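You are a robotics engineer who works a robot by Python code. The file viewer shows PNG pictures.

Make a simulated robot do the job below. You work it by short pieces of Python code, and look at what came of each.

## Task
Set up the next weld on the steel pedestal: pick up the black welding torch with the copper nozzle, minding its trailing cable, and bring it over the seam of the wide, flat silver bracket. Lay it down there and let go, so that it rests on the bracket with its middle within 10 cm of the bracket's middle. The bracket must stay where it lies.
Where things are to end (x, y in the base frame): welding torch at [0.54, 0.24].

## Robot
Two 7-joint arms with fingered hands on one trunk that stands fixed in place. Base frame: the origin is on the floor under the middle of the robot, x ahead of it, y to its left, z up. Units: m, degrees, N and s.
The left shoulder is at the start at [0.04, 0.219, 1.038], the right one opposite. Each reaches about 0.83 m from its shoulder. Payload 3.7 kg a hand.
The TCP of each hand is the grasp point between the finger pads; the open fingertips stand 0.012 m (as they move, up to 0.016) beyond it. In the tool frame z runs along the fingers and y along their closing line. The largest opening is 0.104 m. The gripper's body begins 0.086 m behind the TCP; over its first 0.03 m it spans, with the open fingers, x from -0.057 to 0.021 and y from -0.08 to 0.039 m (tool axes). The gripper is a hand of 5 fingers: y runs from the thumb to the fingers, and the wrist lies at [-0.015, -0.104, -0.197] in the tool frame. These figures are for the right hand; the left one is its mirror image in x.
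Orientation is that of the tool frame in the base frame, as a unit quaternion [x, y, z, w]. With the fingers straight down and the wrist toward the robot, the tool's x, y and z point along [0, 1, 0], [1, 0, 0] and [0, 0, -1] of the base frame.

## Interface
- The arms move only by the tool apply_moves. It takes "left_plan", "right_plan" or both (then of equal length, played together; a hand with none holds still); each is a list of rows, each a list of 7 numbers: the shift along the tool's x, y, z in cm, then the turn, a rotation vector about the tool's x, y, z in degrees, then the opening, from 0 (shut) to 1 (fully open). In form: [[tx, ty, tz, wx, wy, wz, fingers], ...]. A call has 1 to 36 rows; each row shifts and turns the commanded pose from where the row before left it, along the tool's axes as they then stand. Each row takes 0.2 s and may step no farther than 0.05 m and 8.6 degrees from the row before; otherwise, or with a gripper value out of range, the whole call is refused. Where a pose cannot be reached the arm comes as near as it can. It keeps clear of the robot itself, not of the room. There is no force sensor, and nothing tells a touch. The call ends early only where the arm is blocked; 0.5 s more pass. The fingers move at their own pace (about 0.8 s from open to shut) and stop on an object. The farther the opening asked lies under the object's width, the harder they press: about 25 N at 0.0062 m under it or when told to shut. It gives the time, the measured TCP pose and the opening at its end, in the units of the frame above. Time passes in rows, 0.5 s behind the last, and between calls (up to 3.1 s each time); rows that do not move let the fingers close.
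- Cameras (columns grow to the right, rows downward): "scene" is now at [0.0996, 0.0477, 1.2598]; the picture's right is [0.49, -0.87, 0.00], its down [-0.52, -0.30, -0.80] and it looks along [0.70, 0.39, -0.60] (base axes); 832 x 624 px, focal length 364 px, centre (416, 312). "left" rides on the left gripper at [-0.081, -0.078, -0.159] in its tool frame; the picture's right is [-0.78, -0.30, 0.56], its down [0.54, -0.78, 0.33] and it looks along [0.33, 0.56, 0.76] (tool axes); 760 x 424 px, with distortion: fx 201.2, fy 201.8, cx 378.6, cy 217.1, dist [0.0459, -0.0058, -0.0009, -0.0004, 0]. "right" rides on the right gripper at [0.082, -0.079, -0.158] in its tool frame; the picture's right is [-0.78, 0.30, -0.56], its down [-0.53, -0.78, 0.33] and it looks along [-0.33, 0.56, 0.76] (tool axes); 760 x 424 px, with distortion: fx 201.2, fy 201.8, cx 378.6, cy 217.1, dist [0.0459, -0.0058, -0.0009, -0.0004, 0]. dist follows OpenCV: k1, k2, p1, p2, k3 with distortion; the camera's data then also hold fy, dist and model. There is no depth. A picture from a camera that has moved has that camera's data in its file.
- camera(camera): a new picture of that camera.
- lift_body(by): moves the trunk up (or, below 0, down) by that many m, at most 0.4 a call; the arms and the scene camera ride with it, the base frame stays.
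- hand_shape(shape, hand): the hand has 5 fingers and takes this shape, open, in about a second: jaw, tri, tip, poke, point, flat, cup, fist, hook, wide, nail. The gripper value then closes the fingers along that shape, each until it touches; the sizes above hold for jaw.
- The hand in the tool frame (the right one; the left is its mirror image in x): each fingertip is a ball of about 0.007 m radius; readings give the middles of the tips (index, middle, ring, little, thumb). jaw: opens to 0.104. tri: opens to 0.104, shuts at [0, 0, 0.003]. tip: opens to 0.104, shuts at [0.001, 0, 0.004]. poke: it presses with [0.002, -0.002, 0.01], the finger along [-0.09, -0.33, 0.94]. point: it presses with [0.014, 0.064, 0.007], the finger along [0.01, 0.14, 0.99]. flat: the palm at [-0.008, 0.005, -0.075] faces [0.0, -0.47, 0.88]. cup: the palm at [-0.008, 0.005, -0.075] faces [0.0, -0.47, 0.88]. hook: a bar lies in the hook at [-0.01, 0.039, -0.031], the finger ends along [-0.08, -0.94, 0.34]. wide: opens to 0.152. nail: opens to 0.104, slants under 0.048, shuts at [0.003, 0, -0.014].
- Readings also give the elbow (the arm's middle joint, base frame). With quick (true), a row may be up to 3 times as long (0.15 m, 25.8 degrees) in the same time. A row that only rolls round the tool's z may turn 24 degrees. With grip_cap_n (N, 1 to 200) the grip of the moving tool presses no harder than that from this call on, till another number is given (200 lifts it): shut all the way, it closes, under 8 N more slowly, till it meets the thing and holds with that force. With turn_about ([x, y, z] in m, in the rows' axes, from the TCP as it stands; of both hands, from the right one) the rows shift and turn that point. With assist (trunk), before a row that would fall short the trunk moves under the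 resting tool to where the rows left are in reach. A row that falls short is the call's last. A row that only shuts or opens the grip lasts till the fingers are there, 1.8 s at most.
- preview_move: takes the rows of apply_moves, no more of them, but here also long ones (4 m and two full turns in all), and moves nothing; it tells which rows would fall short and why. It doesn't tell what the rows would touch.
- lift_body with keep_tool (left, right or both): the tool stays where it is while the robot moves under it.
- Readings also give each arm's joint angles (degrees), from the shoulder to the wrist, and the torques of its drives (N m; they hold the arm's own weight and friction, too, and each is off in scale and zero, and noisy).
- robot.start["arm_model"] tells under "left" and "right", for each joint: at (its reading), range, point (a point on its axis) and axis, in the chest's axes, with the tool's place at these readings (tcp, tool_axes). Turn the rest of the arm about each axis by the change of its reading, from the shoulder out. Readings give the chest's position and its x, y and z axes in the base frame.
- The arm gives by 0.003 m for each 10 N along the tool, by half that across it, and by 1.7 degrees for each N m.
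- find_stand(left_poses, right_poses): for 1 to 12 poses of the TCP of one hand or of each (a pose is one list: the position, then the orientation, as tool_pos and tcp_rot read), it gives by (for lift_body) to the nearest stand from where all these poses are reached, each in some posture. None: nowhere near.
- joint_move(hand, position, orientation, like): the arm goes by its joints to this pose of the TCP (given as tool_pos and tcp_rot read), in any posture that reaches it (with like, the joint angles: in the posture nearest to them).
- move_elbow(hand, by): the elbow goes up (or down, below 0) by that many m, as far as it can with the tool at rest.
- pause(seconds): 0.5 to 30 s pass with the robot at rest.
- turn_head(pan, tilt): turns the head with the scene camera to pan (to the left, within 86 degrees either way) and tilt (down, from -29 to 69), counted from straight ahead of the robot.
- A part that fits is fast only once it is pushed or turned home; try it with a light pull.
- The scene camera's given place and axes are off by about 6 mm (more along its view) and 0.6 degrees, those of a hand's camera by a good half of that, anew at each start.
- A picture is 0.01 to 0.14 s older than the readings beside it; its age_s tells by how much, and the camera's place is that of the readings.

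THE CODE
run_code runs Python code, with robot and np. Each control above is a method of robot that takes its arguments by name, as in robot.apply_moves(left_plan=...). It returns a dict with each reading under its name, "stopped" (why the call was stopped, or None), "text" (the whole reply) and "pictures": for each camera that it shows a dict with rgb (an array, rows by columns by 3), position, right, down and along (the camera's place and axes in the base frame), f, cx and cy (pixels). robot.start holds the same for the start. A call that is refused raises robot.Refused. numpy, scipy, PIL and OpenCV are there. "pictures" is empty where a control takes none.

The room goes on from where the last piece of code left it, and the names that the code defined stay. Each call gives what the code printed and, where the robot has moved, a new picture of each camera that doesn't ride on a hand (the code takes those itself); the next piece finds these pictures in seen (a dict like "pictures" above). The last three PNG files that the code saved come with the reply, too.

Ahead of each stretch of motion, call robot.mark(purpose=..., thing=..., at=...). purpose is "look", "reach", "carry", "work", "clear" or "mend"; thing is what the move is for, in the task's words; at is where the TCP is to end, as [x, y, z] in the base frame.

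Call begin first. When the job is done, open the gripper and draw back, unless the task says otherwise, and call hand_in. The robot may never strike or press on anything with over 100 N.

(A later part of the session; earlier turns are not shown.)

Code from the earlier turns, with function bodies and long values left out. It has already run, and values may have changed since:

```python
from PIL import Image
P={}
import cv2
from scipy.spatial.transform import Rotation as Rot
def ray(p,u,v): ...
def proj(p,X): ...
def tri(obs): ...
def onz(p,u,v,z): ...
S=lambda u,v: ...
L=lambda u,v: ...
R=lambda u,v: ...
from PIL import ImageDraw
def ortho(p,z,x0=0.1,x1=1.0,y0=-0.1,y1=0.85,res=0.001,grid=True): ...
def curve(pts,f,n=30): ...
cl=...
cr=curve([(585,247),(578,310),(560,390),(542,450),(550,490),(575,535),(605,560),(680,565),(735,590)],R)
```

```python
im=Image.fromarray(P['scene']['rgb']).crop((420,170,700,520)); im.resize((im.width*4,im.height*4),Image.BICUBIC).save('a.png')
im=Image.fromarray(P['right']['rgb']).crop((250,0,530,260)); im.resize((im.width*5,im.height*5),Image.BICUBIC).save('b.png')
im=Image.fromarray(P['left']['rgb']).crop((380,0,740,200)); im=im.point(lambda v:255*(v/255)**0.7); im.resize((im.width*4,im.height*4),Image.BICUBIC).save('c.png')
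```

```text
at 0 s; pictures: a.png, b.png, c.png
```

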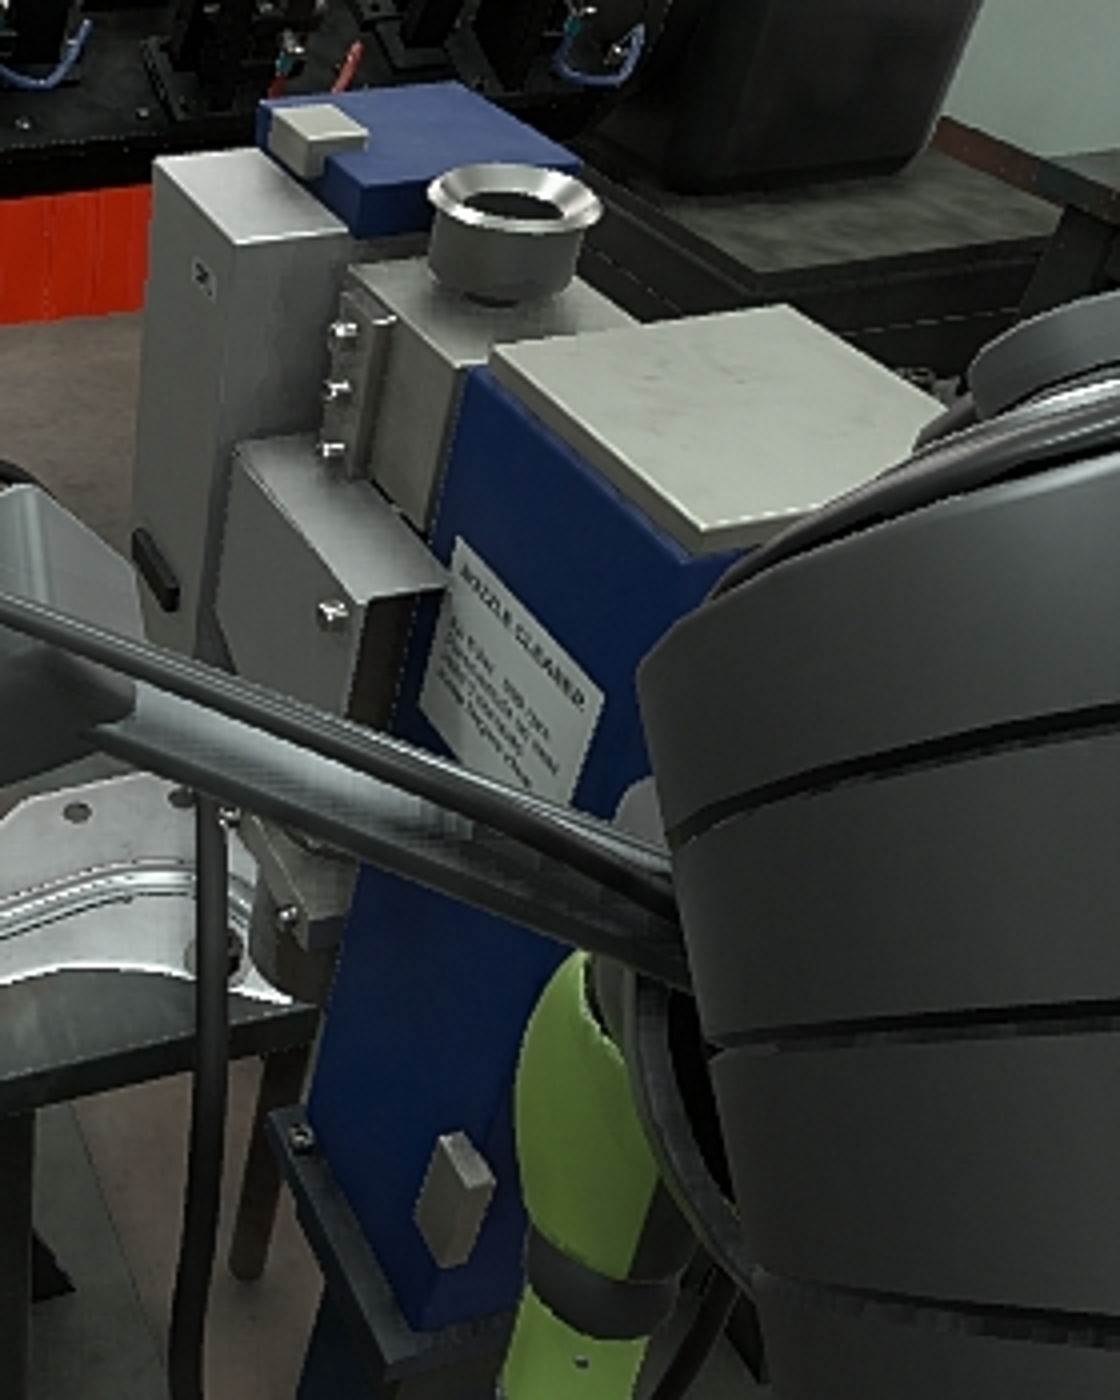

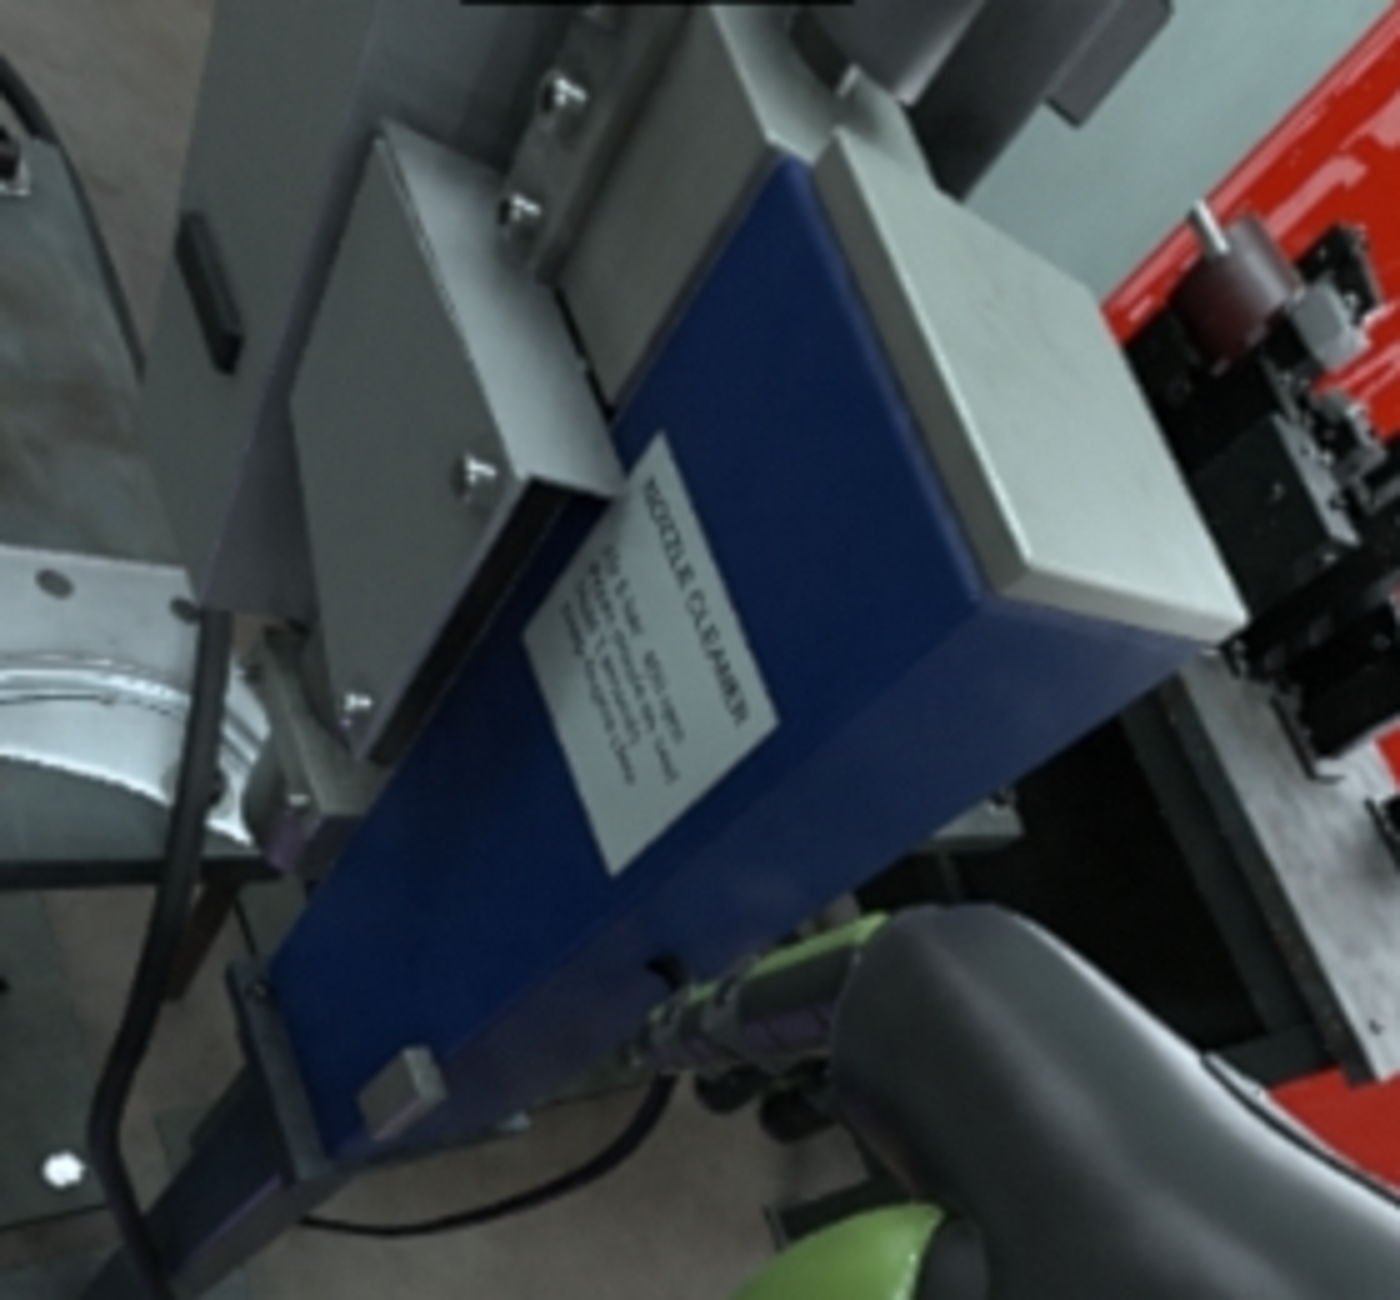

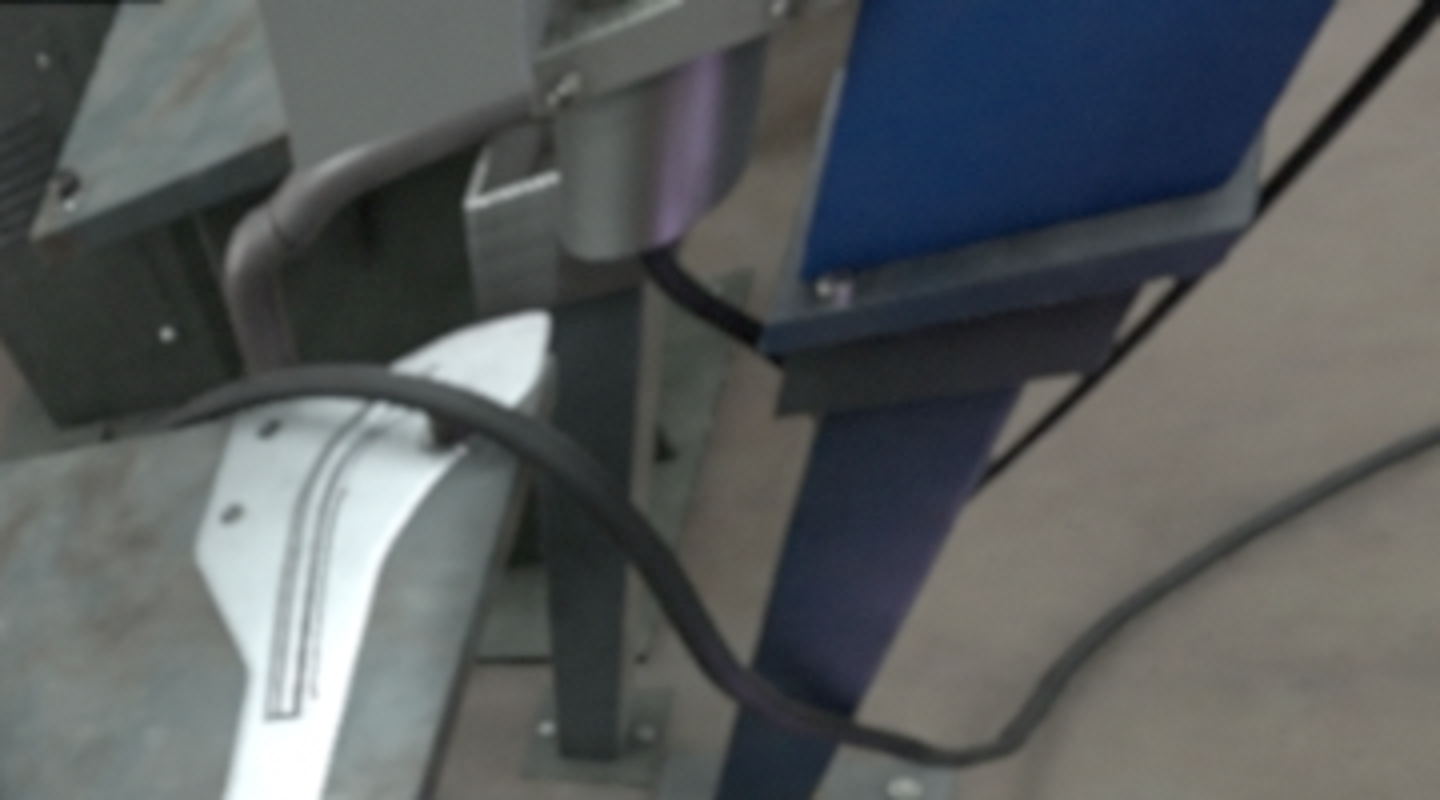

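```python
from scipy.optimize import least_squares
def mk(c,x0,y0,s): return lambda u,v:(c,x0+(u+.5)/s-.5,y0+(v+.5)/s-.5)
s1=mk('scene',200,240,4); s2=mk('scene',420,170,4); s0=mk('scene',0,0,1)
l1=mk('left',0,0,2); l2=mk('left',320,80,5); l3=mk('left',380,0,4)
r1=mk('right',0,0,2); r2=mk('right',0,0,5); r3=mk('right',250,0,5)
OBS={
'brk c1':[s1(560,712),l2(570,678),r2(602,637)],
'hole':[s1(957,532),l2(590,242),r2(1303,582)],
'hole2':[s1(1062,518),l2(636,135),r2(1434,607)],
'seam a':[s1(732,680),l2(634,497),r2(947,668)],
'seam b':[s1(747,711),l2(672,494),r2(968,714)],
'brk corner':[s1(906,520),l2(546,288),r2(1235,547)],
'brk inner':[s1(783,634),l2(611,432),r2(1050,634)],
'tablecorner':[s1(57,990),l1(890,676)],
'bolt':[s1(158,870),l1(862,612)],
'boltfar':[l2(226,228),r2(1243,133)],
'floorbolt1':[s0(306,601),l1(983,623),r1(223,527)],
'floorbolt2':[s0(459.5,554),l1(1033,424),r1(525,467)],
'tip':[s1(298,507),l2(192,835)],
'nozbase':[s1(417,486),l2(232,722),r2(158,115)],
'text':[s1(680,302),l2(182,420),r2(838,44)],
'screw':[s1(641,333),l2(195,460),r2(762,63)],
'cap1':[s2(492,346),r3(840,133)],
'cap2':[s2(702,527),r3(1028,566)],
'cap3':[s2(785,305),r3(1088,286)],
'lab1':[s2(458,537),r3(663,432)],
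'lab2':[s2(603,697),r3(778,720)],
'lab3':[s2(419,703),r3(523,637)],
'mid1':[s2(238,443),r3(385,122)],
'mid2':[s2(364,598),r3(527,476)],
'midscrew':[s2(332,610),r3(478,472)],
'sc2':[s2(331,449),r3(520,210)],
'sc3':[s2(337,390),r3(565,95)],
'handle bot':[s2(170,608),r3(228,370)],
'handle top':[s2(140,532),r3(192,212)],
'lowscrew':[s2(289,914),r3(298,801),l3(778,8)],
'lowscrew2':[s2(229,816),r3(250,668),l3(560,92)],
'plate screw':[s2(301,1137),r3(257,991),l3(828,288)],
'bigbox bottom':[r3(203,608),l3(535,92)],
}
def adj(p,d):
    q=dict(p);Rm=Rot.from_rotvec(d[3:]).as_matrix()
    q['position']=p['position']+d[:3]
    for k in['right','down','along']:q[k]=Rm@p[k]
    return q
def BA(P,OBS,sig):
    cams=list(sig);names=list(OBS)
    X0=np.array([tri([(P[c],u,v) for c,u,v in OBS[n]])[0] for n in names])
    def res(x):
        Q={c:adj(P[c],x[6*i:6*i+6]) for i,c in enumerate(cams)}
        X=x[6*len(cams):].reshape(-1,3);r=[]
        for n,Xi in zip(names,X):
            for c,u,v in OBS[n]: r+=list((proj(Q[c],Xi)[0]-[u,v])/0.6)
        for i,c in enumerate(cams): r+=list(x[6*i:6*i+3]/sig[c][0])+list(x[6*i+3:6*i+6]/np.radians(sig[c][1]))
        return np.array(r)
    s=least_squares(res,np.r_[np.zeros(6*len(cams)),X0.ravel()],loss='soft_l1',f_scale=2,x_scale=0.01)
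    x=s.x;Q={c:adj(P[c],x[6*i:6*i+6]) for i,c in enumerate(cams)}
    X=x[6*len(cams):].reshape(-1,3)
    for i,c in enumerate(cams): print(c,x[6*i:6*i+3].round(4),np.degrees(x[6*i+3:6*i+6]).round(2))
    for n,Xi in zip(names,X): print(n,Xi.round(4),[round(float(np.linalg.norm(proj(Q[c],Xi)[0]-[u,v])),1) for c,u,v in OBS[n]])
    return Q,dict(zip(names,X))
Q,XX=BA(P,OBS,{'scene':(.005,.45),'left':(.003,.3),'right':(.003,.3)})
```

```text
scene [ 0.0006  0.0032 -0.0057] [ 0.45 -0.08  0.5 ]
left [-0.0028  0.0004 -0.0021] [-0.02 -0.   -0.03]
right [ 0.0025 -0.0015  0.0049] [-0.07  0.04 -0.28]
brk c1 [0.4037 0.3964 0.6813] [0.2, 0.4, 0.2]
hole [0.596  0.2846 0.6877] [0.2, 0.1, 0.2]
hole2 [0.6325 0.2401 0.689 ] [0.2, 0.0, 0.2]
seam a [0.4572 0.3345 0.6872] [0.5, 0.2, 0.3]
seam b [0.4488 0.3214 0.6823] [0.8, 1.0, 0.6]
brk corner [0.59   0.3121 0.6874] [0.3, 0.0, 0.3]
brk inner [0.4951 0.3268 0.6852] [1.2, 0.1, 0.8]
tablecorner [0.1971 0.48   0.688 ] [0.0, 0.0]
bolt [0.2456 0.4724 0.7095] [0.5, 0.5]
boltfar [0.8041 0.443  0.699 ] [1.1, 0.7]
floorbolt1 [0.2291 0.4722 0.0523] [0.2, 0.3, 0.1]
floorbolt2 [0.5377 0.1629 0.0496] [0.2, 0.2, 0.3]
tip [0.4206 0.58   0.7125] [0.2, 0.2]
nozbase [0.4714 0.548  0.6997] [0.3, 0.2, 0.1]
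text [0.6579 0.5085 0.7155] [0.6, 0.2, 0.6]
screw [0.6252 0.5105 0.7136] [0.7, 0.4, 0.4]
cap1 [0.4437 0.1045 1.0818] [0.4, 0.3]
cap2 [0.3864 0.0469 1.0815] [0.4, 0.3]
cap3 [0.5056 0.0448 1.0819] [0.6, 0.5]
lab1 [0.4341 0.1012 1.0315] [0.4, 0.3]
lab2 [0.3894 0.055  1.0303] [0.6, 0.5]
lab3 [0.4365 0.1015 0.9699] [0.4, 0.4]
mid1 [0.4771 0.1786 1.0135] [0.0, 0.0]
mid2 [0.4144 0.1177 1.0171] [0.4, 0.3]
midscrew [0.4146 0.1257 1.0101] [0.1, 0.1]
sc2 [0.472  0.148  1.0235] [0.0, 0.0]
sc3 [0.4679 0.1482 1.0457] [0.3, 0.2]
handle bot [0.472  0.1936 0.9448] [0.6, 0.4]
handle top [0.4919 0.2164 0.9575] [0.4, 0.3]
lowscrew [0.4477 0.1301 0.8497] [0.0, 0.5, 0.3]
lowscrew2 [0.4804 0.1663 0.8512] [0.3, 0.2, 0.4]
plate screw [0.4345 0.1077 0.7475] [0.2, 0.6, 0.2]
bigbox bottom [0.4694 0.1816 0.8677] [2.1, 1.1]
at 0 s; pictures: none, as the robot has not moved
```

```python
def onplane(o,p0,n,Qs=None):
    c,u,v=o;oo,d=ray((Qs or Q)[c],u,v);n=np.array(n,float)
    return (oo+d*((np.array(p0)-oo)@n)/(d@n)).round(4)
U=np.array([1,-1,0])/2**.5;W=np.array([1,1,0])/2**.5
uw=lambda X:(round(float(X@U),3),round(float(X@W),3),round(float(X[2]),3))
for n in ['cap1','cap2','cap3','mid1','mid2','handle bot','handle top','lowscrew','lowscrew2','bigbox bottom','plate screw','tablecorner','bolt','boltfar','hole','hole2']: print(n,uw(XX[n]))
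for u0 in(0.198,0.205):
  print('plane u',u0)
  for nm,o in [('top left',s2(157,157)),('top near',s2(236,243)),('left low',s2(133,530)),('bot left L',l3(295,170)),('bot near L',l3(535,92)),('left edge L top',l3(262,0)),('left edge R',r3(140,400)),('left edge R top',r3(215,0)),('bot near R',r3(203,608))]:
    X=onplane(o,U*u0,U);print('  ',nm,X,uw(X))
for c in Q: ortho(Q[c],0.686,x0=0.3,x1=0.95,y0=0.05,y1=0.7,res=0.0006).save(f'o_{c}.png')
from scipy.spatial.transform import Rotation as Rot
st=robot.start
for h in['left','right']:
    Rm=Rot.from_quat(st[h+'_tcp_rot']).as_matrix();T=np.array(st[h+'_tool_pos'])+np.array(st[h+'_fingertips'])@Rm.T
    print(h,'scene',proj(Q['scene'],T).round(1).tolist(),'own',proj(Q[h],T).round(1).tolist())
```

```text
cap1 (0.24, 0.388, 1.082)
cap2 (0.24, 0.306, 1.082)
cap3 (0.326, 0.389, 1.082)
mid1 (0.211, 0.464, 1.014)
mid2 (0.21, 0.376, 1.017)
handle bot (0.197, 0.471, 0.945)
handle top (0.195, 0.501, 0.957)
lowscrew (0.225, 0.409, 0.85)
lowscrew2 (0.222, 0.457, 0.851)
bigbox bottom (0.204, 0.46, 0.868)
plate screw (0.231, 0.383, 0.747)
tablecorner (-0.2, 0.479, 0.688)
bolt (-0.16, 0.508, 0.71)
boltfar (0.255, 0.882, 0.699)
hole (0.22, 0.623, 0.688)
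hole2 (0.278, 0.617, 0.689)
plane u 0.198
   top left [0.5043 0.2243 1.0882] (0.198, 0.515, 1.088)
   top near [0.46   0.18   1.0867] (0.198, 0.453, 1.087)
   left low [0.5034 0.2234 0.9487] (0.198, 0.514, 0.949)
   bot left L [0.5129 0.2329 0.8751] (0.198, 0.527, 0.875)
   bot near L [0.464  0.184  0.8704] (0.198, 0.458, 0.87)
   left edge L top [0.5109 0.2309 0.9233] (0.198, 0.525, 0.923)
   left edge R [0.5059 0.2259 0.8887] (0.198, 0.517, 0.889)
   left edge R top [0.5067 0.2267 0.9904] (0.198, 0.519, 0.99)
   bot near R [0.4584 0.1784 0.8841] (0.198, 0.45, 0.884)
plane u 0.205
   top left [0.5216 0.2317 1.0811] (0.205, 0.533, 1.081)
   top near [0.4755 0.1856 1.0795] (0.205, 0.467, 1.079)
   left low [0.5207 0.2308 0.9356] (0.205, 0.531, 0.936)
   bot left L [0.5202 0.2303 0.8706] (0.205, 0.531, 0.871)
   bot near L [0.4702 0.1802 0.8658] (0.205, 0.46, 0.866)
   left edge L top [0.5181 0.2282 0.9199] (0.205, 0.528, 0.92)
   left edge R [0.523  0.2331 0.8737] (0.205, 0.535, 0.874)
   left edge R top [0.5238 0.2339 0.9814] (0.205, 0.536, 0.981)
   bot near R [0.4727 0.1828 0.8687] (0.205, 0.464, 0.869)
left scene [[272.9, 343.1], [265.1, 338.7], [257.1, 332.9], [244.6, 320.1], [193.1, 397.0]] own [[369.1, 204.1], [357.4, 211.7], [344.8, 217.8], [323.1, 221.2], [402.4, 319.4]]
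right scene [[577.2, 420.4], [597.0, 428.5], [618.7, 434.6], [646.6, 430.2], [552.9, 549.5]] own [[383.6, 207.9], [394.6, 215.9], [407.0, 222.8], [428.2, 226.0], [348.4, 323.2]]
at 0 s; pictures: o_scene.png, o_left.png, o_right.png
```

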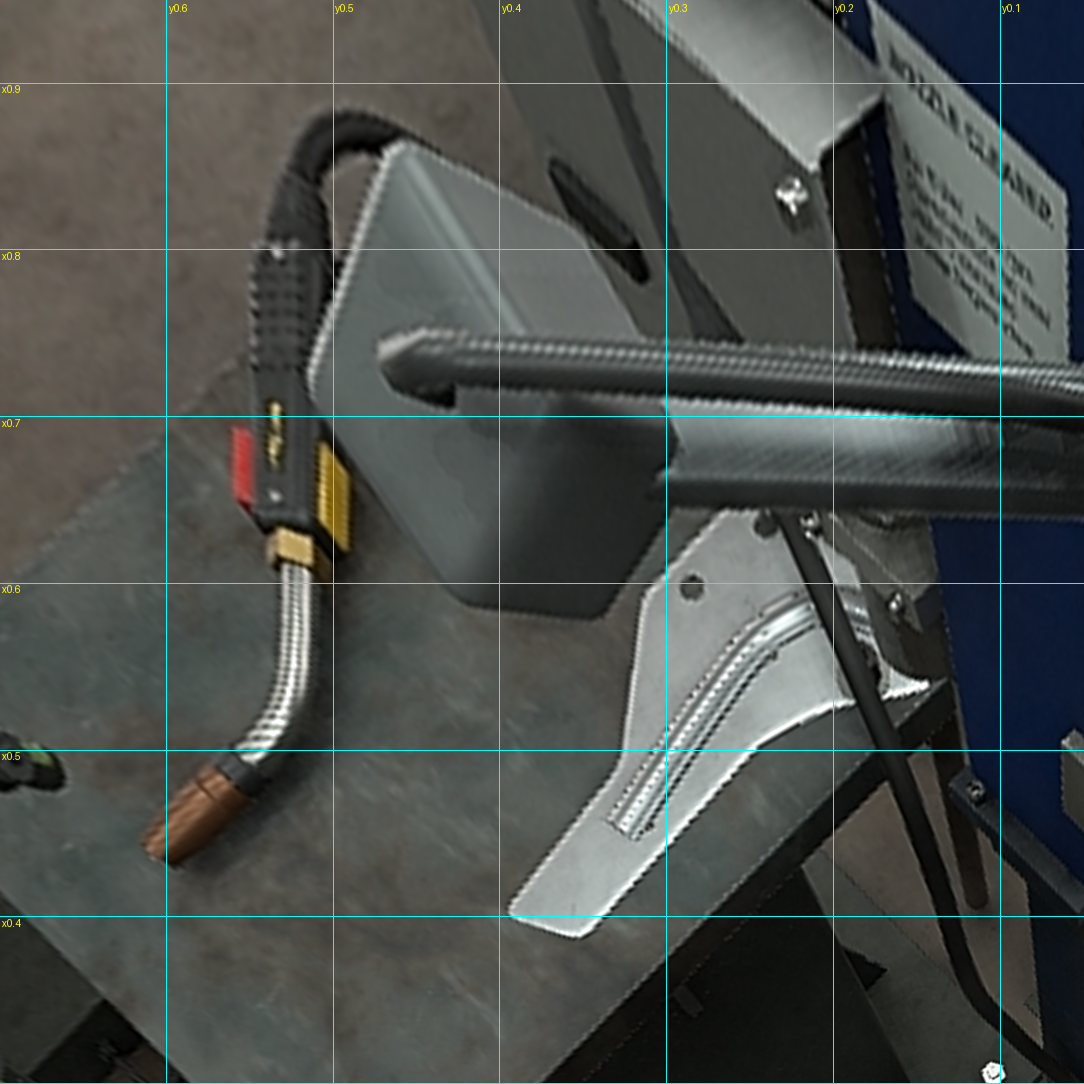

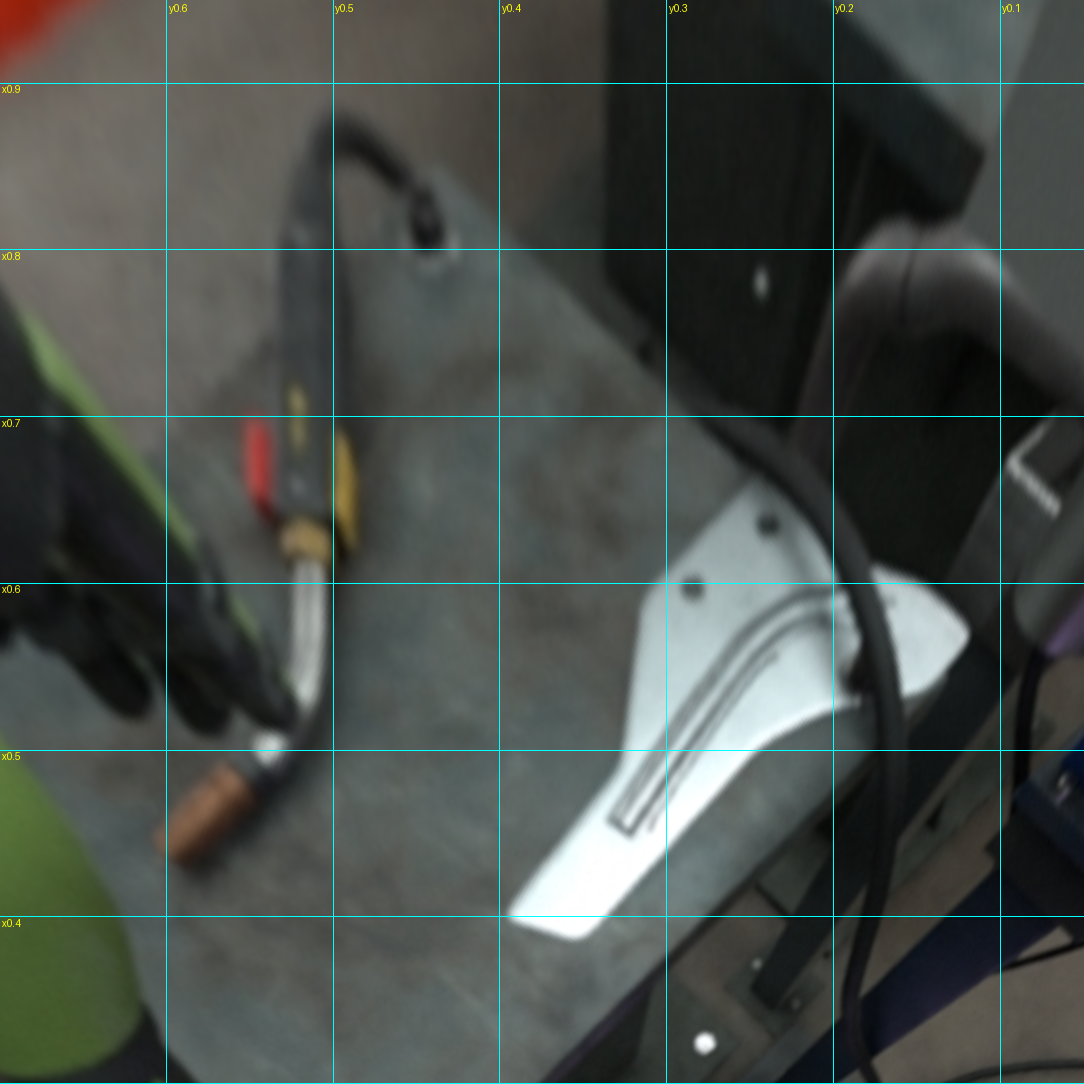

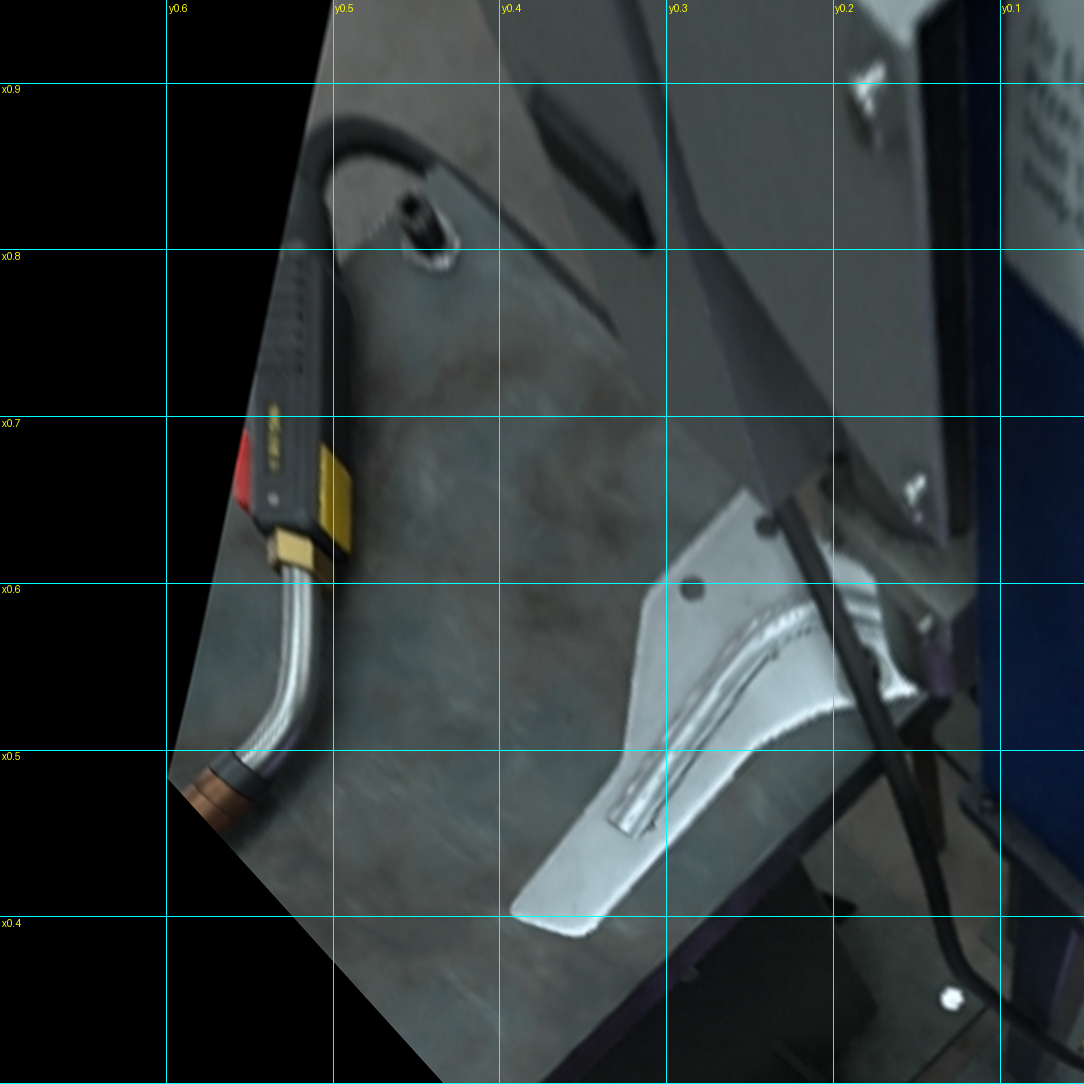

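```python
AM=robot.start['arm_model']['left']
q0=np.array(AM['at']);RNG=np.array(AM['range']);PT=np.array(AM['point']);AX=np.array(AM['axis']);AX/=np.linalg.norm(AX,axis=1)[:,None]
TA=np.array(AM['tool_axes']);print(TA)
CH=np.array(st['chest position']);CA=np.array(st['chest axes']).T
def fk(q,dz=0):
    Rm=np.eye(3);t=np.zeros(3);pts=[]
    for i in range(7):
        pts.append(Rm@PT[i]+t)
        Ri=Rot.from_rotvec(AX[i]*np.radians(q[i]-q0[i])).as_matrix()
        t=Rm@(PT[i]-Ri@PT[i])+t;Rm=Rm@Ri
    c=CH+[0,0,dz]
    return CA@(Rm@AM['tcp']+t)+c, CA@Rm@TA.T, np.array(pts)@CA.T+c
print(fk(q0)[:2])
def ik(p,Rm,qi,dz=0,w=1e-4):
    def r(q):
        a,b,_=fk(q,dz);return np.r_[(a-p)*10,Rot.from_matrix(b@Rm.T).as_rotvec(),w*(q-qi)/10]
    s=least_squares(r,np.clip(qi,RNG[:,0]+.1,RNG[:,1]-.1),bounds=(RNG[:,0],RNG[:,1]))
    return s.x,np.linalg.norm(s.fun[:3])/10,np.degrees(np.linalg.norm(s.fun[3:6]))
RB=np.array([[1,0,0],[0,-1,0],[0,0,-1.]])
Rx=lambda a:Rot.from_euler('x',a,degrees=True).as_matrix()
Ry=lambda a:Rot.from_euler('y',a,degrees=True).as_matrix()
Rz=lambda a:Rot.from_euler('z',a,degrees=True).as_matrix()
def gB(th,ph,ga): return Rz(ga)@Rx(ph)@Ry(-th)@RB
WR=np.array([0.015,-0.104,-0.197]);SH=np.array([0.04,0.219])
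G=np.array([0.695,0.508,0.70])
for th in(25,30,35,40,45,50):
  for ph in(0,10,20):
    print(th,ph,[round(float(np.linalg.norm((G+gB(th,ph,ga)@WR)[:2]-SH)),3) for ga in(0,10,15,20,25,30)],'z',round((G+gB(th,ph,0)@WR)[2],3))
for th,ph,ga in[(45,10,15),(40,15,20),(45,15,15),(35,20,25),(50,10,10)]:
    Rm=gB(th,ph,ga)
    r=robot.find_stand(left_poses=[list(G)+list(Rot.from_matrix(Rm).as_quat())])
    print(th,ph,ga,r['text'][:200])
    q,e,ea=ik(G,Rm,q0,-0.14);print(q.round(),e,ea)
```

```text
[[ 5.0e-04  1.0e+00  2.9e-03]
 [ 1.0e+00 -5.0e-04 -1.0e-04]
 [-1.0e-04  2.9e-03 -1.0e+00]]
(array([0.27593932, 0.42341568, 0.91720888]), array([[ 2.99420000e-04,  1.00000012e+00,  9.94200000e-05],
       [ 1.00000590e+00, -3.00200000e-04,  8.99980000e-04],
       [ 9.00100000e-04,  1.01000000e-04, -1.00000582e+00]]))
25 0 [0.705, 0.683, 0.673, 0.662, 0.652, 0.643] z 0.885
25 10 [0.687, 0.67, 0.663, 0.655, 0.648, 0.642] z 0.9
25 20 [0.669, 0.658, 0.654, 0.65, 0.646, 0.644] z 0.909
30 0 [0.692, 0.669, 0.658, 0.647, 0.637, 0.627] z 0.878
30 10 [0.674, 0.656, 0.648, 0.64, 0.633, 0.626] z 0.893
30 20 [0.656, 0.644, 0.639, 0.634, 0.631, 0.628] z 0.903
35 0 [0.679, 0.655, 0.643, 0.632, 0.621, 0.612] z 0.87
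35 10 [0.662, 0.643, 0.634, 0.625, 0.618, 0.611] z 0.885
35 20 [0.644, 0.631, 0.625, 0.62, 0.616, 0.612] z 0.895
40 0 [0.668, 0.642, 0.63, 0.618, 0.607, 0.597] z 0.861
40 10 [0.651, 0.63, 0.62, 0.612, 0.604, 0.597] z 0.876
40 20 [0.634, 0.618, 0.612, 0.606, 0.601, 0.598] z 0.886
45 0 [0.657, 0.63, 0.617, 0.605, 0.594, 0.584] z 0.85
45 10 [0.641, 0.618, 0.608, 0.599, 0.59, 0.583] z 0.866
45 20 [0.624, 0.607, 0.599, 0.593, 0.588, 0.584] z 0.876
50 0 [0.647, 0.618, 0.605, 0.593, 0.581, 0.571] z 0.838
50 10 [0.632, 0.607, 0.597, 0.587, 0.578, 0.57] z 0.854
50 20 [0.616, 0.597, 0.588, 0.581, 0.576, 0.571] z 0.865
45 10 15 by: None
[  77.   32.   10.   16.   40.  -71. -133.] 6.615128701082955e-07 0.0007322346124821812
40 15 20 by: None
[  79.   30.    5.   16.   33.  -70. -122.] 6.210001648533891e-07 0.0006878788834178497
45 15 15 by: None
[  74.   31.    4.   24.   41.  -73. -129.] 3.2819744132756953e-07 0.0003533002091893415
35 20 25 by: None
[  86.   29.  -24.    8.   49.  -65. -112.] 0.0010004830715885623 1.133589345057017
50 10 10 by: None
[  76.   33.   13.   15.   43.  -72. -143.] 7.549703005952055e-07 0.0008382410077822656
at 0 s; pictures: scene
```

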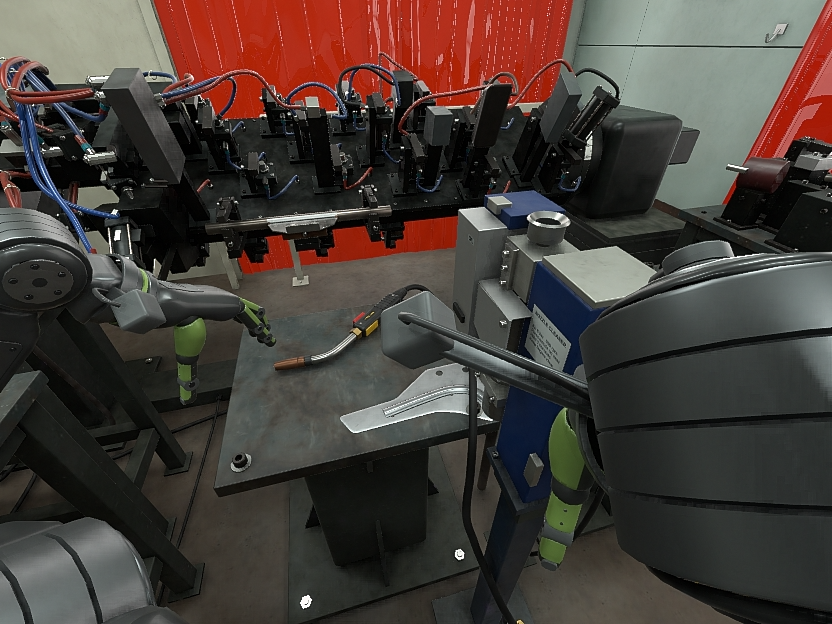

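```python
RA=np.array([[-1,0,0],[0,1,0],[0,0,-1.]])
def gA(th,ph,ga): return Rz(ga)@Rx(ph)@Ry(-th)@RA
def pose(p,Rm): return [float(v) for v in list(p)+list(Rot.from_matrix(Rm).as_quat())]
for g,nm,L_ in[(gB,'B',[(45,10,20),(45,10,25),(45,10,30),(50,10,20),(50,10,25),(55,10,20),(60,10,20),(60,0,30)]),(gA,'A',[(15,0,0),(20,0,0),(25,0,0),(30,0,0),(35,0,0),(45,0,0)])]:
  for a in L_:
    Rm=g(*a)
    r=robot.find_stand(left_poses=[pose(G,Rm)])
    print(nm,a,round(float(np.linalg.norm((G+Rm@WR)[:2]-SH)),3),r['text'][:200])
```

```text
B (45, 10, 20) 0.599 by: None
B (45, 10, 25) 0.59 by: None
B (45, 10, 30) 0.583 by: None
B (50, 10, 20) 0.587 by: None
B (50, 10, 25) 0.578 by: -0.2
B (55, 10, 20) 0.576 by: -0.2
B (60, 10, 20) 0.566 by: -0.2
B (60, 0, 30) 0.549 by: -0.2
A (15, 0, 0) 0.618 by: None
A (20, 0, 0) 0.603 by: None
A (25, 0, 0) 0.588 by: None
A (30, 0, 0) 0.574 by: -0.1
A (35, 0, 0) 0.561 by: -0.2
A (45, 0, 0) 0.538 by: -0.2
at 0 s; pictures: scene
```

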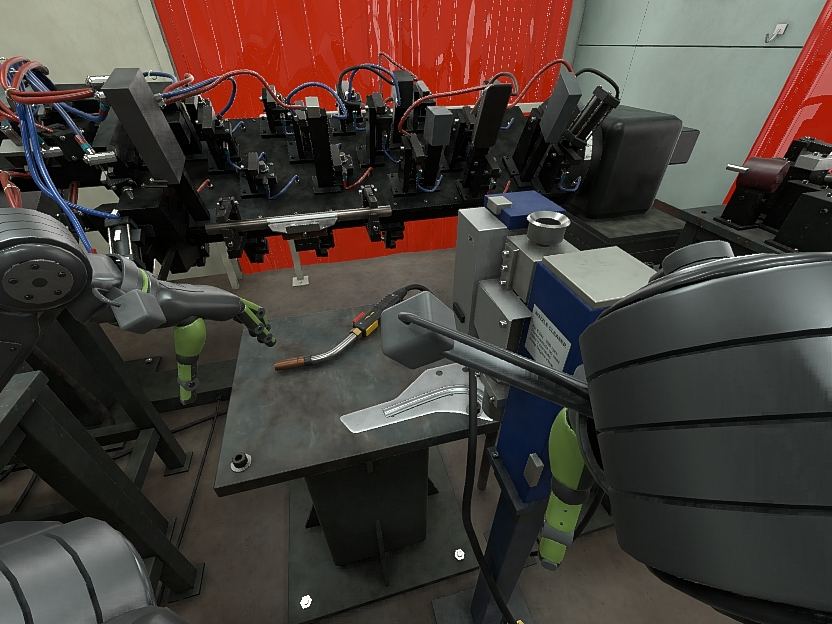

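```python
from scipy.spatial.transform import Slerp
def rows_from(poses,p0,R0,ops):
    rows=[];p,Rm=np.array(p0),R0
    for (pn,Rn),o in zip(poses,ops):
        t=Rm.T@(pn-p)*100;w=np.degrees(Rot.from_matrix(Rm.T@Rn).as_rotvec())
        rows.append([float(v) for v in list(t)+list(w)+[o]]);p,Rm=pn,Rn
    return rows
def ease(n,k=0.25):
    t=(np.arange(n)+.5)/n;v=np.minimum(1,np.minimum(t,1-t)/k+0.12);s=np.cumsum(v);return s/s[-1]
def line(p0,R0,p1,R1,n,via=None,k=0.25):
    sl=Slerp([0,1],Rot.from_matrix([R0,R1]));out=[]
    for s in ease(n,k):
        s=min(s,1);p=p0+(p1-p0)*s if via is None else (1-s)**2*p0+2*s*(1-s)*np.array(via)+s*s*p1
        out.append((p,sl(s).as_matrix()))
    return out
def cur(r): return np.array(r['left_tool_pos']),Rot.from_quat(r['left_tcp_rot']).as_matrix()
p0,R0=cur(st)
for a in[(50,5,17),(45,5,22),(45,5,18),(45,5,14),(40,5,25)]:
    Rm=gB(*a);p1=G+[0,0,0.16]
    ps=line(p0,R0,p1,Rm,24,via=[0.52,0.48,0.95])
    r=robot.preview_move(left_plan=rows_from(ps,p0,R0,[0.8]*24))
    print(a,round(float(np.linalg.norm((G+Rm@WR)[:2]-SH)),3),r['text'][:600],'\n')
print('bar end',tri([(Q['scene'],207,229),(Q['left'],215,222)]), tri([(Q['scene'],388,210),(Q['left'],277,102)]))
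print('knob',tri([(Q[c],u,v) for c,u,v in [s2(445,1135),r3(405,1050)]]))
print('pipe end',tri([(Q[c],u,v) for c,u,v in [s2(245,1275),r3(172,995)]]))
```

```text
(50, 5, 17) 0.596 left hand would fall short: row 20, 21, 22, 23, 24 (row 20: joint 1, 5 at its end (1 is at the shoulder); short by 0.008 m and 2.0 degrees; another posture of the arm reaches the last pose; with assist the robot looks for a place from which the rows are in reach)
left fingertips at the last pose, as now bent (base frame): [[0.711, 0.452, 0.848], [0.723, 0.453, 0.86], [0.731, 0.453, 0.876], [0.726, 0.452, 0.9], [0.68, 0.564, 0.864]] 

(45, 5, 22) 0.598 left hand would fall short: row 21, 22, 23, 24 (row 21: joint 1, 5 at its end (1 is at the shoulder); short by 0.015 m and 3.0 degrees; another posture of the arm reaches the last pose; with assist the robot looks for a place from which the rows are in reach)
left fingertips at the last pose, as now bent (base frame): [[0.715, 0.453, 0.848], [0.728, 0.456, 0.86], [0.737, 0.457, 0.874], [0.734, 0.457, 0.898], [0.675, 0.562, 0.864]] 

(45, 5, 18) 0.606 left hand would fall short: row 20, 21, 22, 23, 24 (row 20: joint 1, 5 at its end (1 is at the shoulder); short by 0.009 m and 2.0 degrees; another posture of the arm reaches the last pose; with assist the robot looks for a place from which the rows are in reach)
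left fingertips at the last pose, as now bent (base frame): [[0.711, 0.452, 0.848], [0.724, 0.454, 0.859], [0.733, 0.454, 0.874], [0.731, 0.454, 0.898], [0.679, 0.563, 0.863]] 

(45, 5, 14) 0.615 left hand would fall short: row 20, 21, 22, 23, 24 (row 20: joint 1, 5 at its end (1 is at the shoulder); short by 0.016 m and 3.0 degrees; no clear posture reaches the last pose from here; it does with the tool turned by [10.0, -9.0, 7.0] degrees about the base axes; with assist the robot looks for a place from which the rows are in reach)
left fingertips at the last pose, as now bent (base frame): [[0.708, 0.451, 0.848], [0.72, 0.452, 0.859], [0.73, 0.452, 0.874], [0.727, 0.452, 0.898], [0.683, 0.564, 0.863]] 

(40, 5, 25) 0.605 left hand would fall short: row 21, 22, 23, 24 (row 21: joint 1, 5 at its end (1 is at the shoulder); short by 0.015 m and 3.0 degrees; another posture of the arm reaches the last pose; with assist the robot looks for a place from which the rows are in reach)
left fingertips at the last pose, as now bent (base frame): [[0.718, 0.454, 0.849], [0.731, 0.458, 0.859], [0.741, 0.461, 0.873], [0.74, 0.461, 0.897], [0.672, 0.561, 0.863]] 

bar end (array([0.4409, 0.6644, 0.9779]), [0.0153, 0.0153]) (array([0.905 , 0.6078, 0.8821]), [0.0009, 0.0009])
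knob (array([0.3878, 0.0589, 0.8511]), [0.001, 0.001])
pipe end (array([0.7714, 0.1846, 0.0142]), [0.0014, 0.0014])
at 0 s; pictures: scene
```

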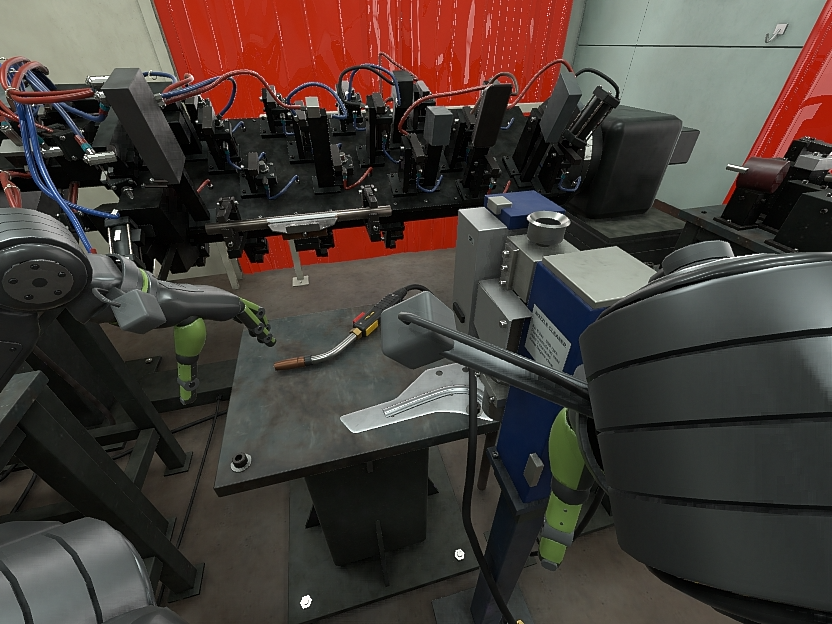

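```python
Rg=gB(47,5,20)
ppre=np.array([0.665,0.50,0.905])   # 14 cm above the later pre-grasp
def path(p0,R0,p1,R1,n,via,rs=(0,1),Rvia=None):
    out=[]
    for s in ease(n):
        s=min(s,1);p=(1-s)**2*p0+2*s*(1-s)*np.array(via)+s*s*p1
        x=np.clip((s-rs[0])/(rs[1]-rs[0]),0,1)
        out.append((p,Slerp([0,1],Rot.from_matrix([R0,R1]))(x).as_matrix()))
    return out
for via,rs in[([0.47,0.46,0.91],(0,1)),([0.47,0.38,0.91],(0,1)),([0.47,0.46,0.91],(0.3,1)),([0.47,0.36,0.86],(0.3,1)),([0.5,0.46,0.80],(0,1)),([0.47,0.46,0.91],(0,0.7)),([0.52,0.40,0.82],(0.4,1))]:
    ps=path(p0,R0,ppre,Rg,26,via,rs)
    r=robot.preview_move(left_plan=rows_from(ps,p0,R0,[0.8]*26))
    print(via,rs,r['text'].split('\n')[0][:330])
print(r.keys())
for qi in([70,35,10,30,40,-70,-125],[40,60,40,40,60,-80,-120],[60,30,30,40,20,-70,-125]):
    q1,e,ea=ik(ppre,Rg,np.array(qi,float),0,w=1e-3);print(q1.round(),e,ea)
    for s in np.linspace(0,1,7):
        a,b,pts=fk(q0+(q1-q0)*s);print('   tcp',a.round(3),uw(a),'wrist',pts[5].round(3),'elbow',pts[3].round(3))
```

```text
[0.47, 0.46, 0.91] (0, 1) every row is in reach
[0.47, 0.38, 0.91] (0, 1) every row is in reach
[0.47, 0.46, 0.91] (0.3, 1) every row is in reach
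[0.47, 0.36, 0.86] (0.3, 1) every row is in reach
[0.5, 0.46, 0.8] (0, 1) every row is in reach
[0.47, 0.46, 0.91] (0, 0.7) every row is in reach
[0.52, 0.4, 0.82] (0.4, 1) every row is in reach
dict_keys(['stopped', 'text', 'every row is in reach', 'left fingertips at the last pose, as now bent (base frame)', 'pictures'])
[  64.   32.   13.   51.   44.  -84. -113.] 1.7917906197959244e-06 0.0014862158896077687
   tcp [0.276 0.423 0.917] (-0.104, 0.495, 0.917) wrist [0.171 0.438 1.114] elbow [-0.041  0.502  0.922]
   tcp [0.318 0.494 0.917] (-0.125, 0.574, 0.917) wrist [0.187 0.511 1.098] elbow [-0.009  0.489  0.881]
   tcp [0.365 0.548 0.897] (-0.13, 0.645, 0.897) wrist [0.218 0.568 1.064] elbow [0.04  0.474 0.85 ]
   tcp [0.427 0.574 0.869] (-0.104, 0.708, 0.869) wrist [0.272 0.601 1.028] elbow [0.102 0.456 0.838]
   tcp [0.506 0.57  0.852] (-0.046, 0.761, 0.852) wrist [0.348 0.605 1.007] elbow [0.169 0.436 0.848]
   tcp [0.59  0.542 0.863] (0.034, 0.8, 0.863) wrist [0.433 0.583 1.017] elbow [0.234 0.414 0.881]
   tcp [0.665 0.5   0.905] (0.117, 0.824, 0.905) wrist [0.508 0.54  1.059] elbow [0.286 0.391 0.937]
[  63.   33.   12.   51.   46.  -84. -112.] 7.531587210094573e-07 0.001489757417650592
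   tcp [0.276 0.423 0.917] (-0.104, 0.495, 0.917) wrist [0.171 0.438 1.114] elbow [-0.041  0.502  0.922]
   tcp [0.318 0.492 0.917] (-0.123, 0.573, 0.917) wrist [0.188 0.51  1.098] elbow [-0.009  0.489  0.881]
   tcp [0.366 0.545 0.896] (-0.126, 0.644, 0.896) wrist [0.22  0.567 1.064] elbow [0.04  0.474 0.851]
   tcp [0.429 0.57  0.869] (-0.1, 0.707, 0.869) wrist [0.275 0.6   1.028] elbow [0.101 0.457 0.839]
   tcp [0.508 0.566 0.853] (-0.042, 0.759, 0.853) wrist [0.351 0.604 1.008] elbow [0.168 0.438 0.849]
   tcp [0.591 0.539 0.864] (0.036, 0.799, 0.864) wrist [0.434 0.581 1.017] elbow [0.232 0.417 0.882]
   tcp [0.665 0.5   0.905] (0.117, 0.824, 0.905) wrist [0.508 0.54  1.059] elbow [0.284 0.394 0.937]
[  67.   25.   30.   51.   27.  -90. -120.] 9.9814120106997e-07 0.00030433695234618227
   tcp [0.276 0.423 0.917] (-0.104, 0.495, 0.917) wrist [0.171 0.438 1.114] elbow [-0.041  0.502  0.922]
   tcp [0.311 0.514 0.925] (-0.143, 0.584, 0.925) wrist [0.174 0.517 1.102] elbow [-0.01   0.486  0.875]
   tcp [0.345 0.584 0.902] (-0.169, 0.657, 0.902) wrist [0.192 0.58  1.065] elbow [0.042 0.466 0.84 ]
   tcp [0.4   0.618 0.864] (-0.154, 0.72, 0.864) wrist [0.24  0.619 1.021] elbow [0.11  0.443 0.825]
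   tcp [0.482 0.61  0.839] (-0.091, 0.772, 0.839) wrist [0.321 0.625 0.994] elbow [0.184 0.417 0.837]
   tcp [0.577 0.567 0.85 ] (0.007, 0.809, 0.85) wrist [0.418 0.597 1.004] elbow [0.254 0.389 0.878]
   tcp [0.665 0.5   0.905] (0.117, 0.824, 0.905) wrist [0.508 0.54  1.059] elbow [0.308 0.358 0.943]
at 0 s; pictures: scene
```

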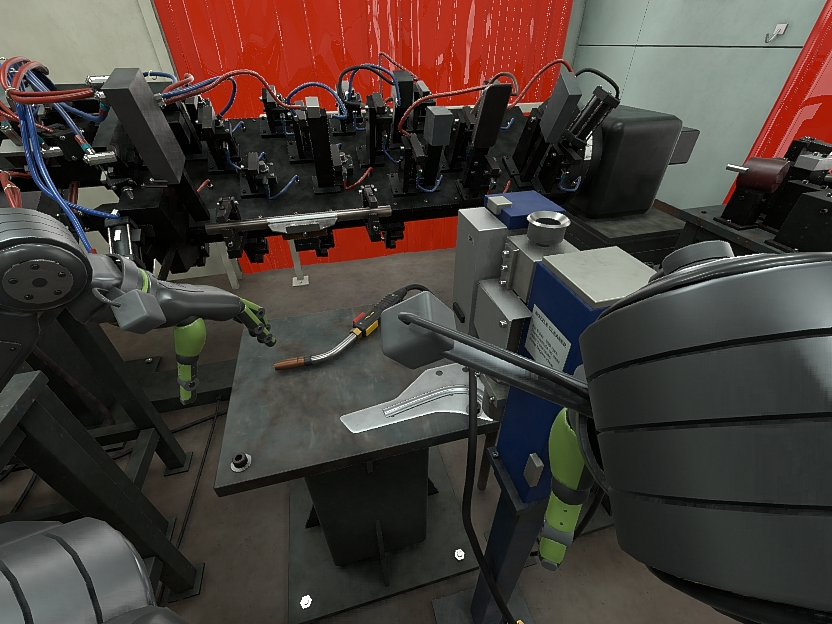

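```python
for via,rs in[([0.47,0.46,0.91],(0,1)),([0.47,0.38,0.91],(0,1)),([0.47,0.46,0.91],(0.3,1)),([0.47,0.36,0.86],(0.3,1)),([0.5,0.46,0.80],(0,1)),([0.47,0.46,0.91],(0,0.7)),([0.52,0.40,0.82],(0.4,1)),([0.47,0.56,0.86],(0,1))]:
    ps=path(p0,R0,ppre,Rg,26,via,rs)+line(ppre,Rg,G+[0.005,0,0.14],Rg,8)
    r=robot.preview_move(left_plan=rows_from(ps,p0,R0,[0.8]*34))
    print(via,rs,r['text'].split('\n')[0][:230])
pr0=np.array(st['right_tool_pos']);Rr0=Rot.from_quat(st['right_tcp_rot']).as_matrix()
ps=line(pr0,Rr0,pr0+[-0.01,-0.08,0],Rr0,6)
print(robot.preview_move(right_plan=rows_from(ps,pr0,Rr0,[1]*6))['text'][:300])
```

```text
[0.47, 0.46, 0.91] (0, 1) left hand would fall short: row 28, 29, 30, 31, 32, 33, 34 (row 28: joint 1, 5 at its end (1 is at the shoulder); short by 0.012 m and 0.0 degrees; another posture of the arm reaches the last pose; with assist the robot looks for 
[0.47, 0.38, 0.91] (0, 1) left hand would fall short: row 28, 29, 30, 31, 32, 33, 34 (row 28: joint 1, 5 at its end (1 is at the shoulder); short by 0.012 m and 0.0 degrees; another posture of the arm reaches the last pose; with assist the robot looks for 
[0.47, 0.46, 0.91] (0.3, 1) left hand would fall short: row 28, 29, 30, 31, 32, 33, 34 (row 28: joint 1, 5 at its end (1 is at the shoulder); short by 0.012 m and 0.0 degrees; another posture of the arm reaches the last pose; with assist the robot looks for 
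[0.47, 0.36, 0.86] (0.3, 1) left hand would fall short: row 28, 29, 30, 31, 32, 33, 34 (row 28: joint 1, 5 at its end (1 is at the shoulder); short by 0.012 m and 0.0 degrees; another posture of the arm reaches the last pose; with assist the robot looks for 
[0.5, 0.46, 0.8] (0, 1) every row is in reach
[0.47, 0.46, 0.91] (0, 0.7) every row is in reach
[0.52, 0.4, 0.82] (0.4, 1) left hand would fall short: row 28, 29, 30, 31, 32, 33, 34 (row 28: joint 1, 5 at its end (1 is at the shoulder); short by 0.012 m and 0.0 degrees; another posture of the arm reaches the last pose; with assist the robot looks for 
[0.47, 0.56, 0.86] (0, 1) every row is in reach
every row is in reach
right fingertips at the last pose, as now bent (base frame): [[0.342, -0.051, 0.978], [0.343, -0.068, 0.977], [0.343, -0.085, 0.981], [0.341, -0.1, 1.0], [0.225, -0.058, 0.979]]
at 0 s; pictures: scene
```

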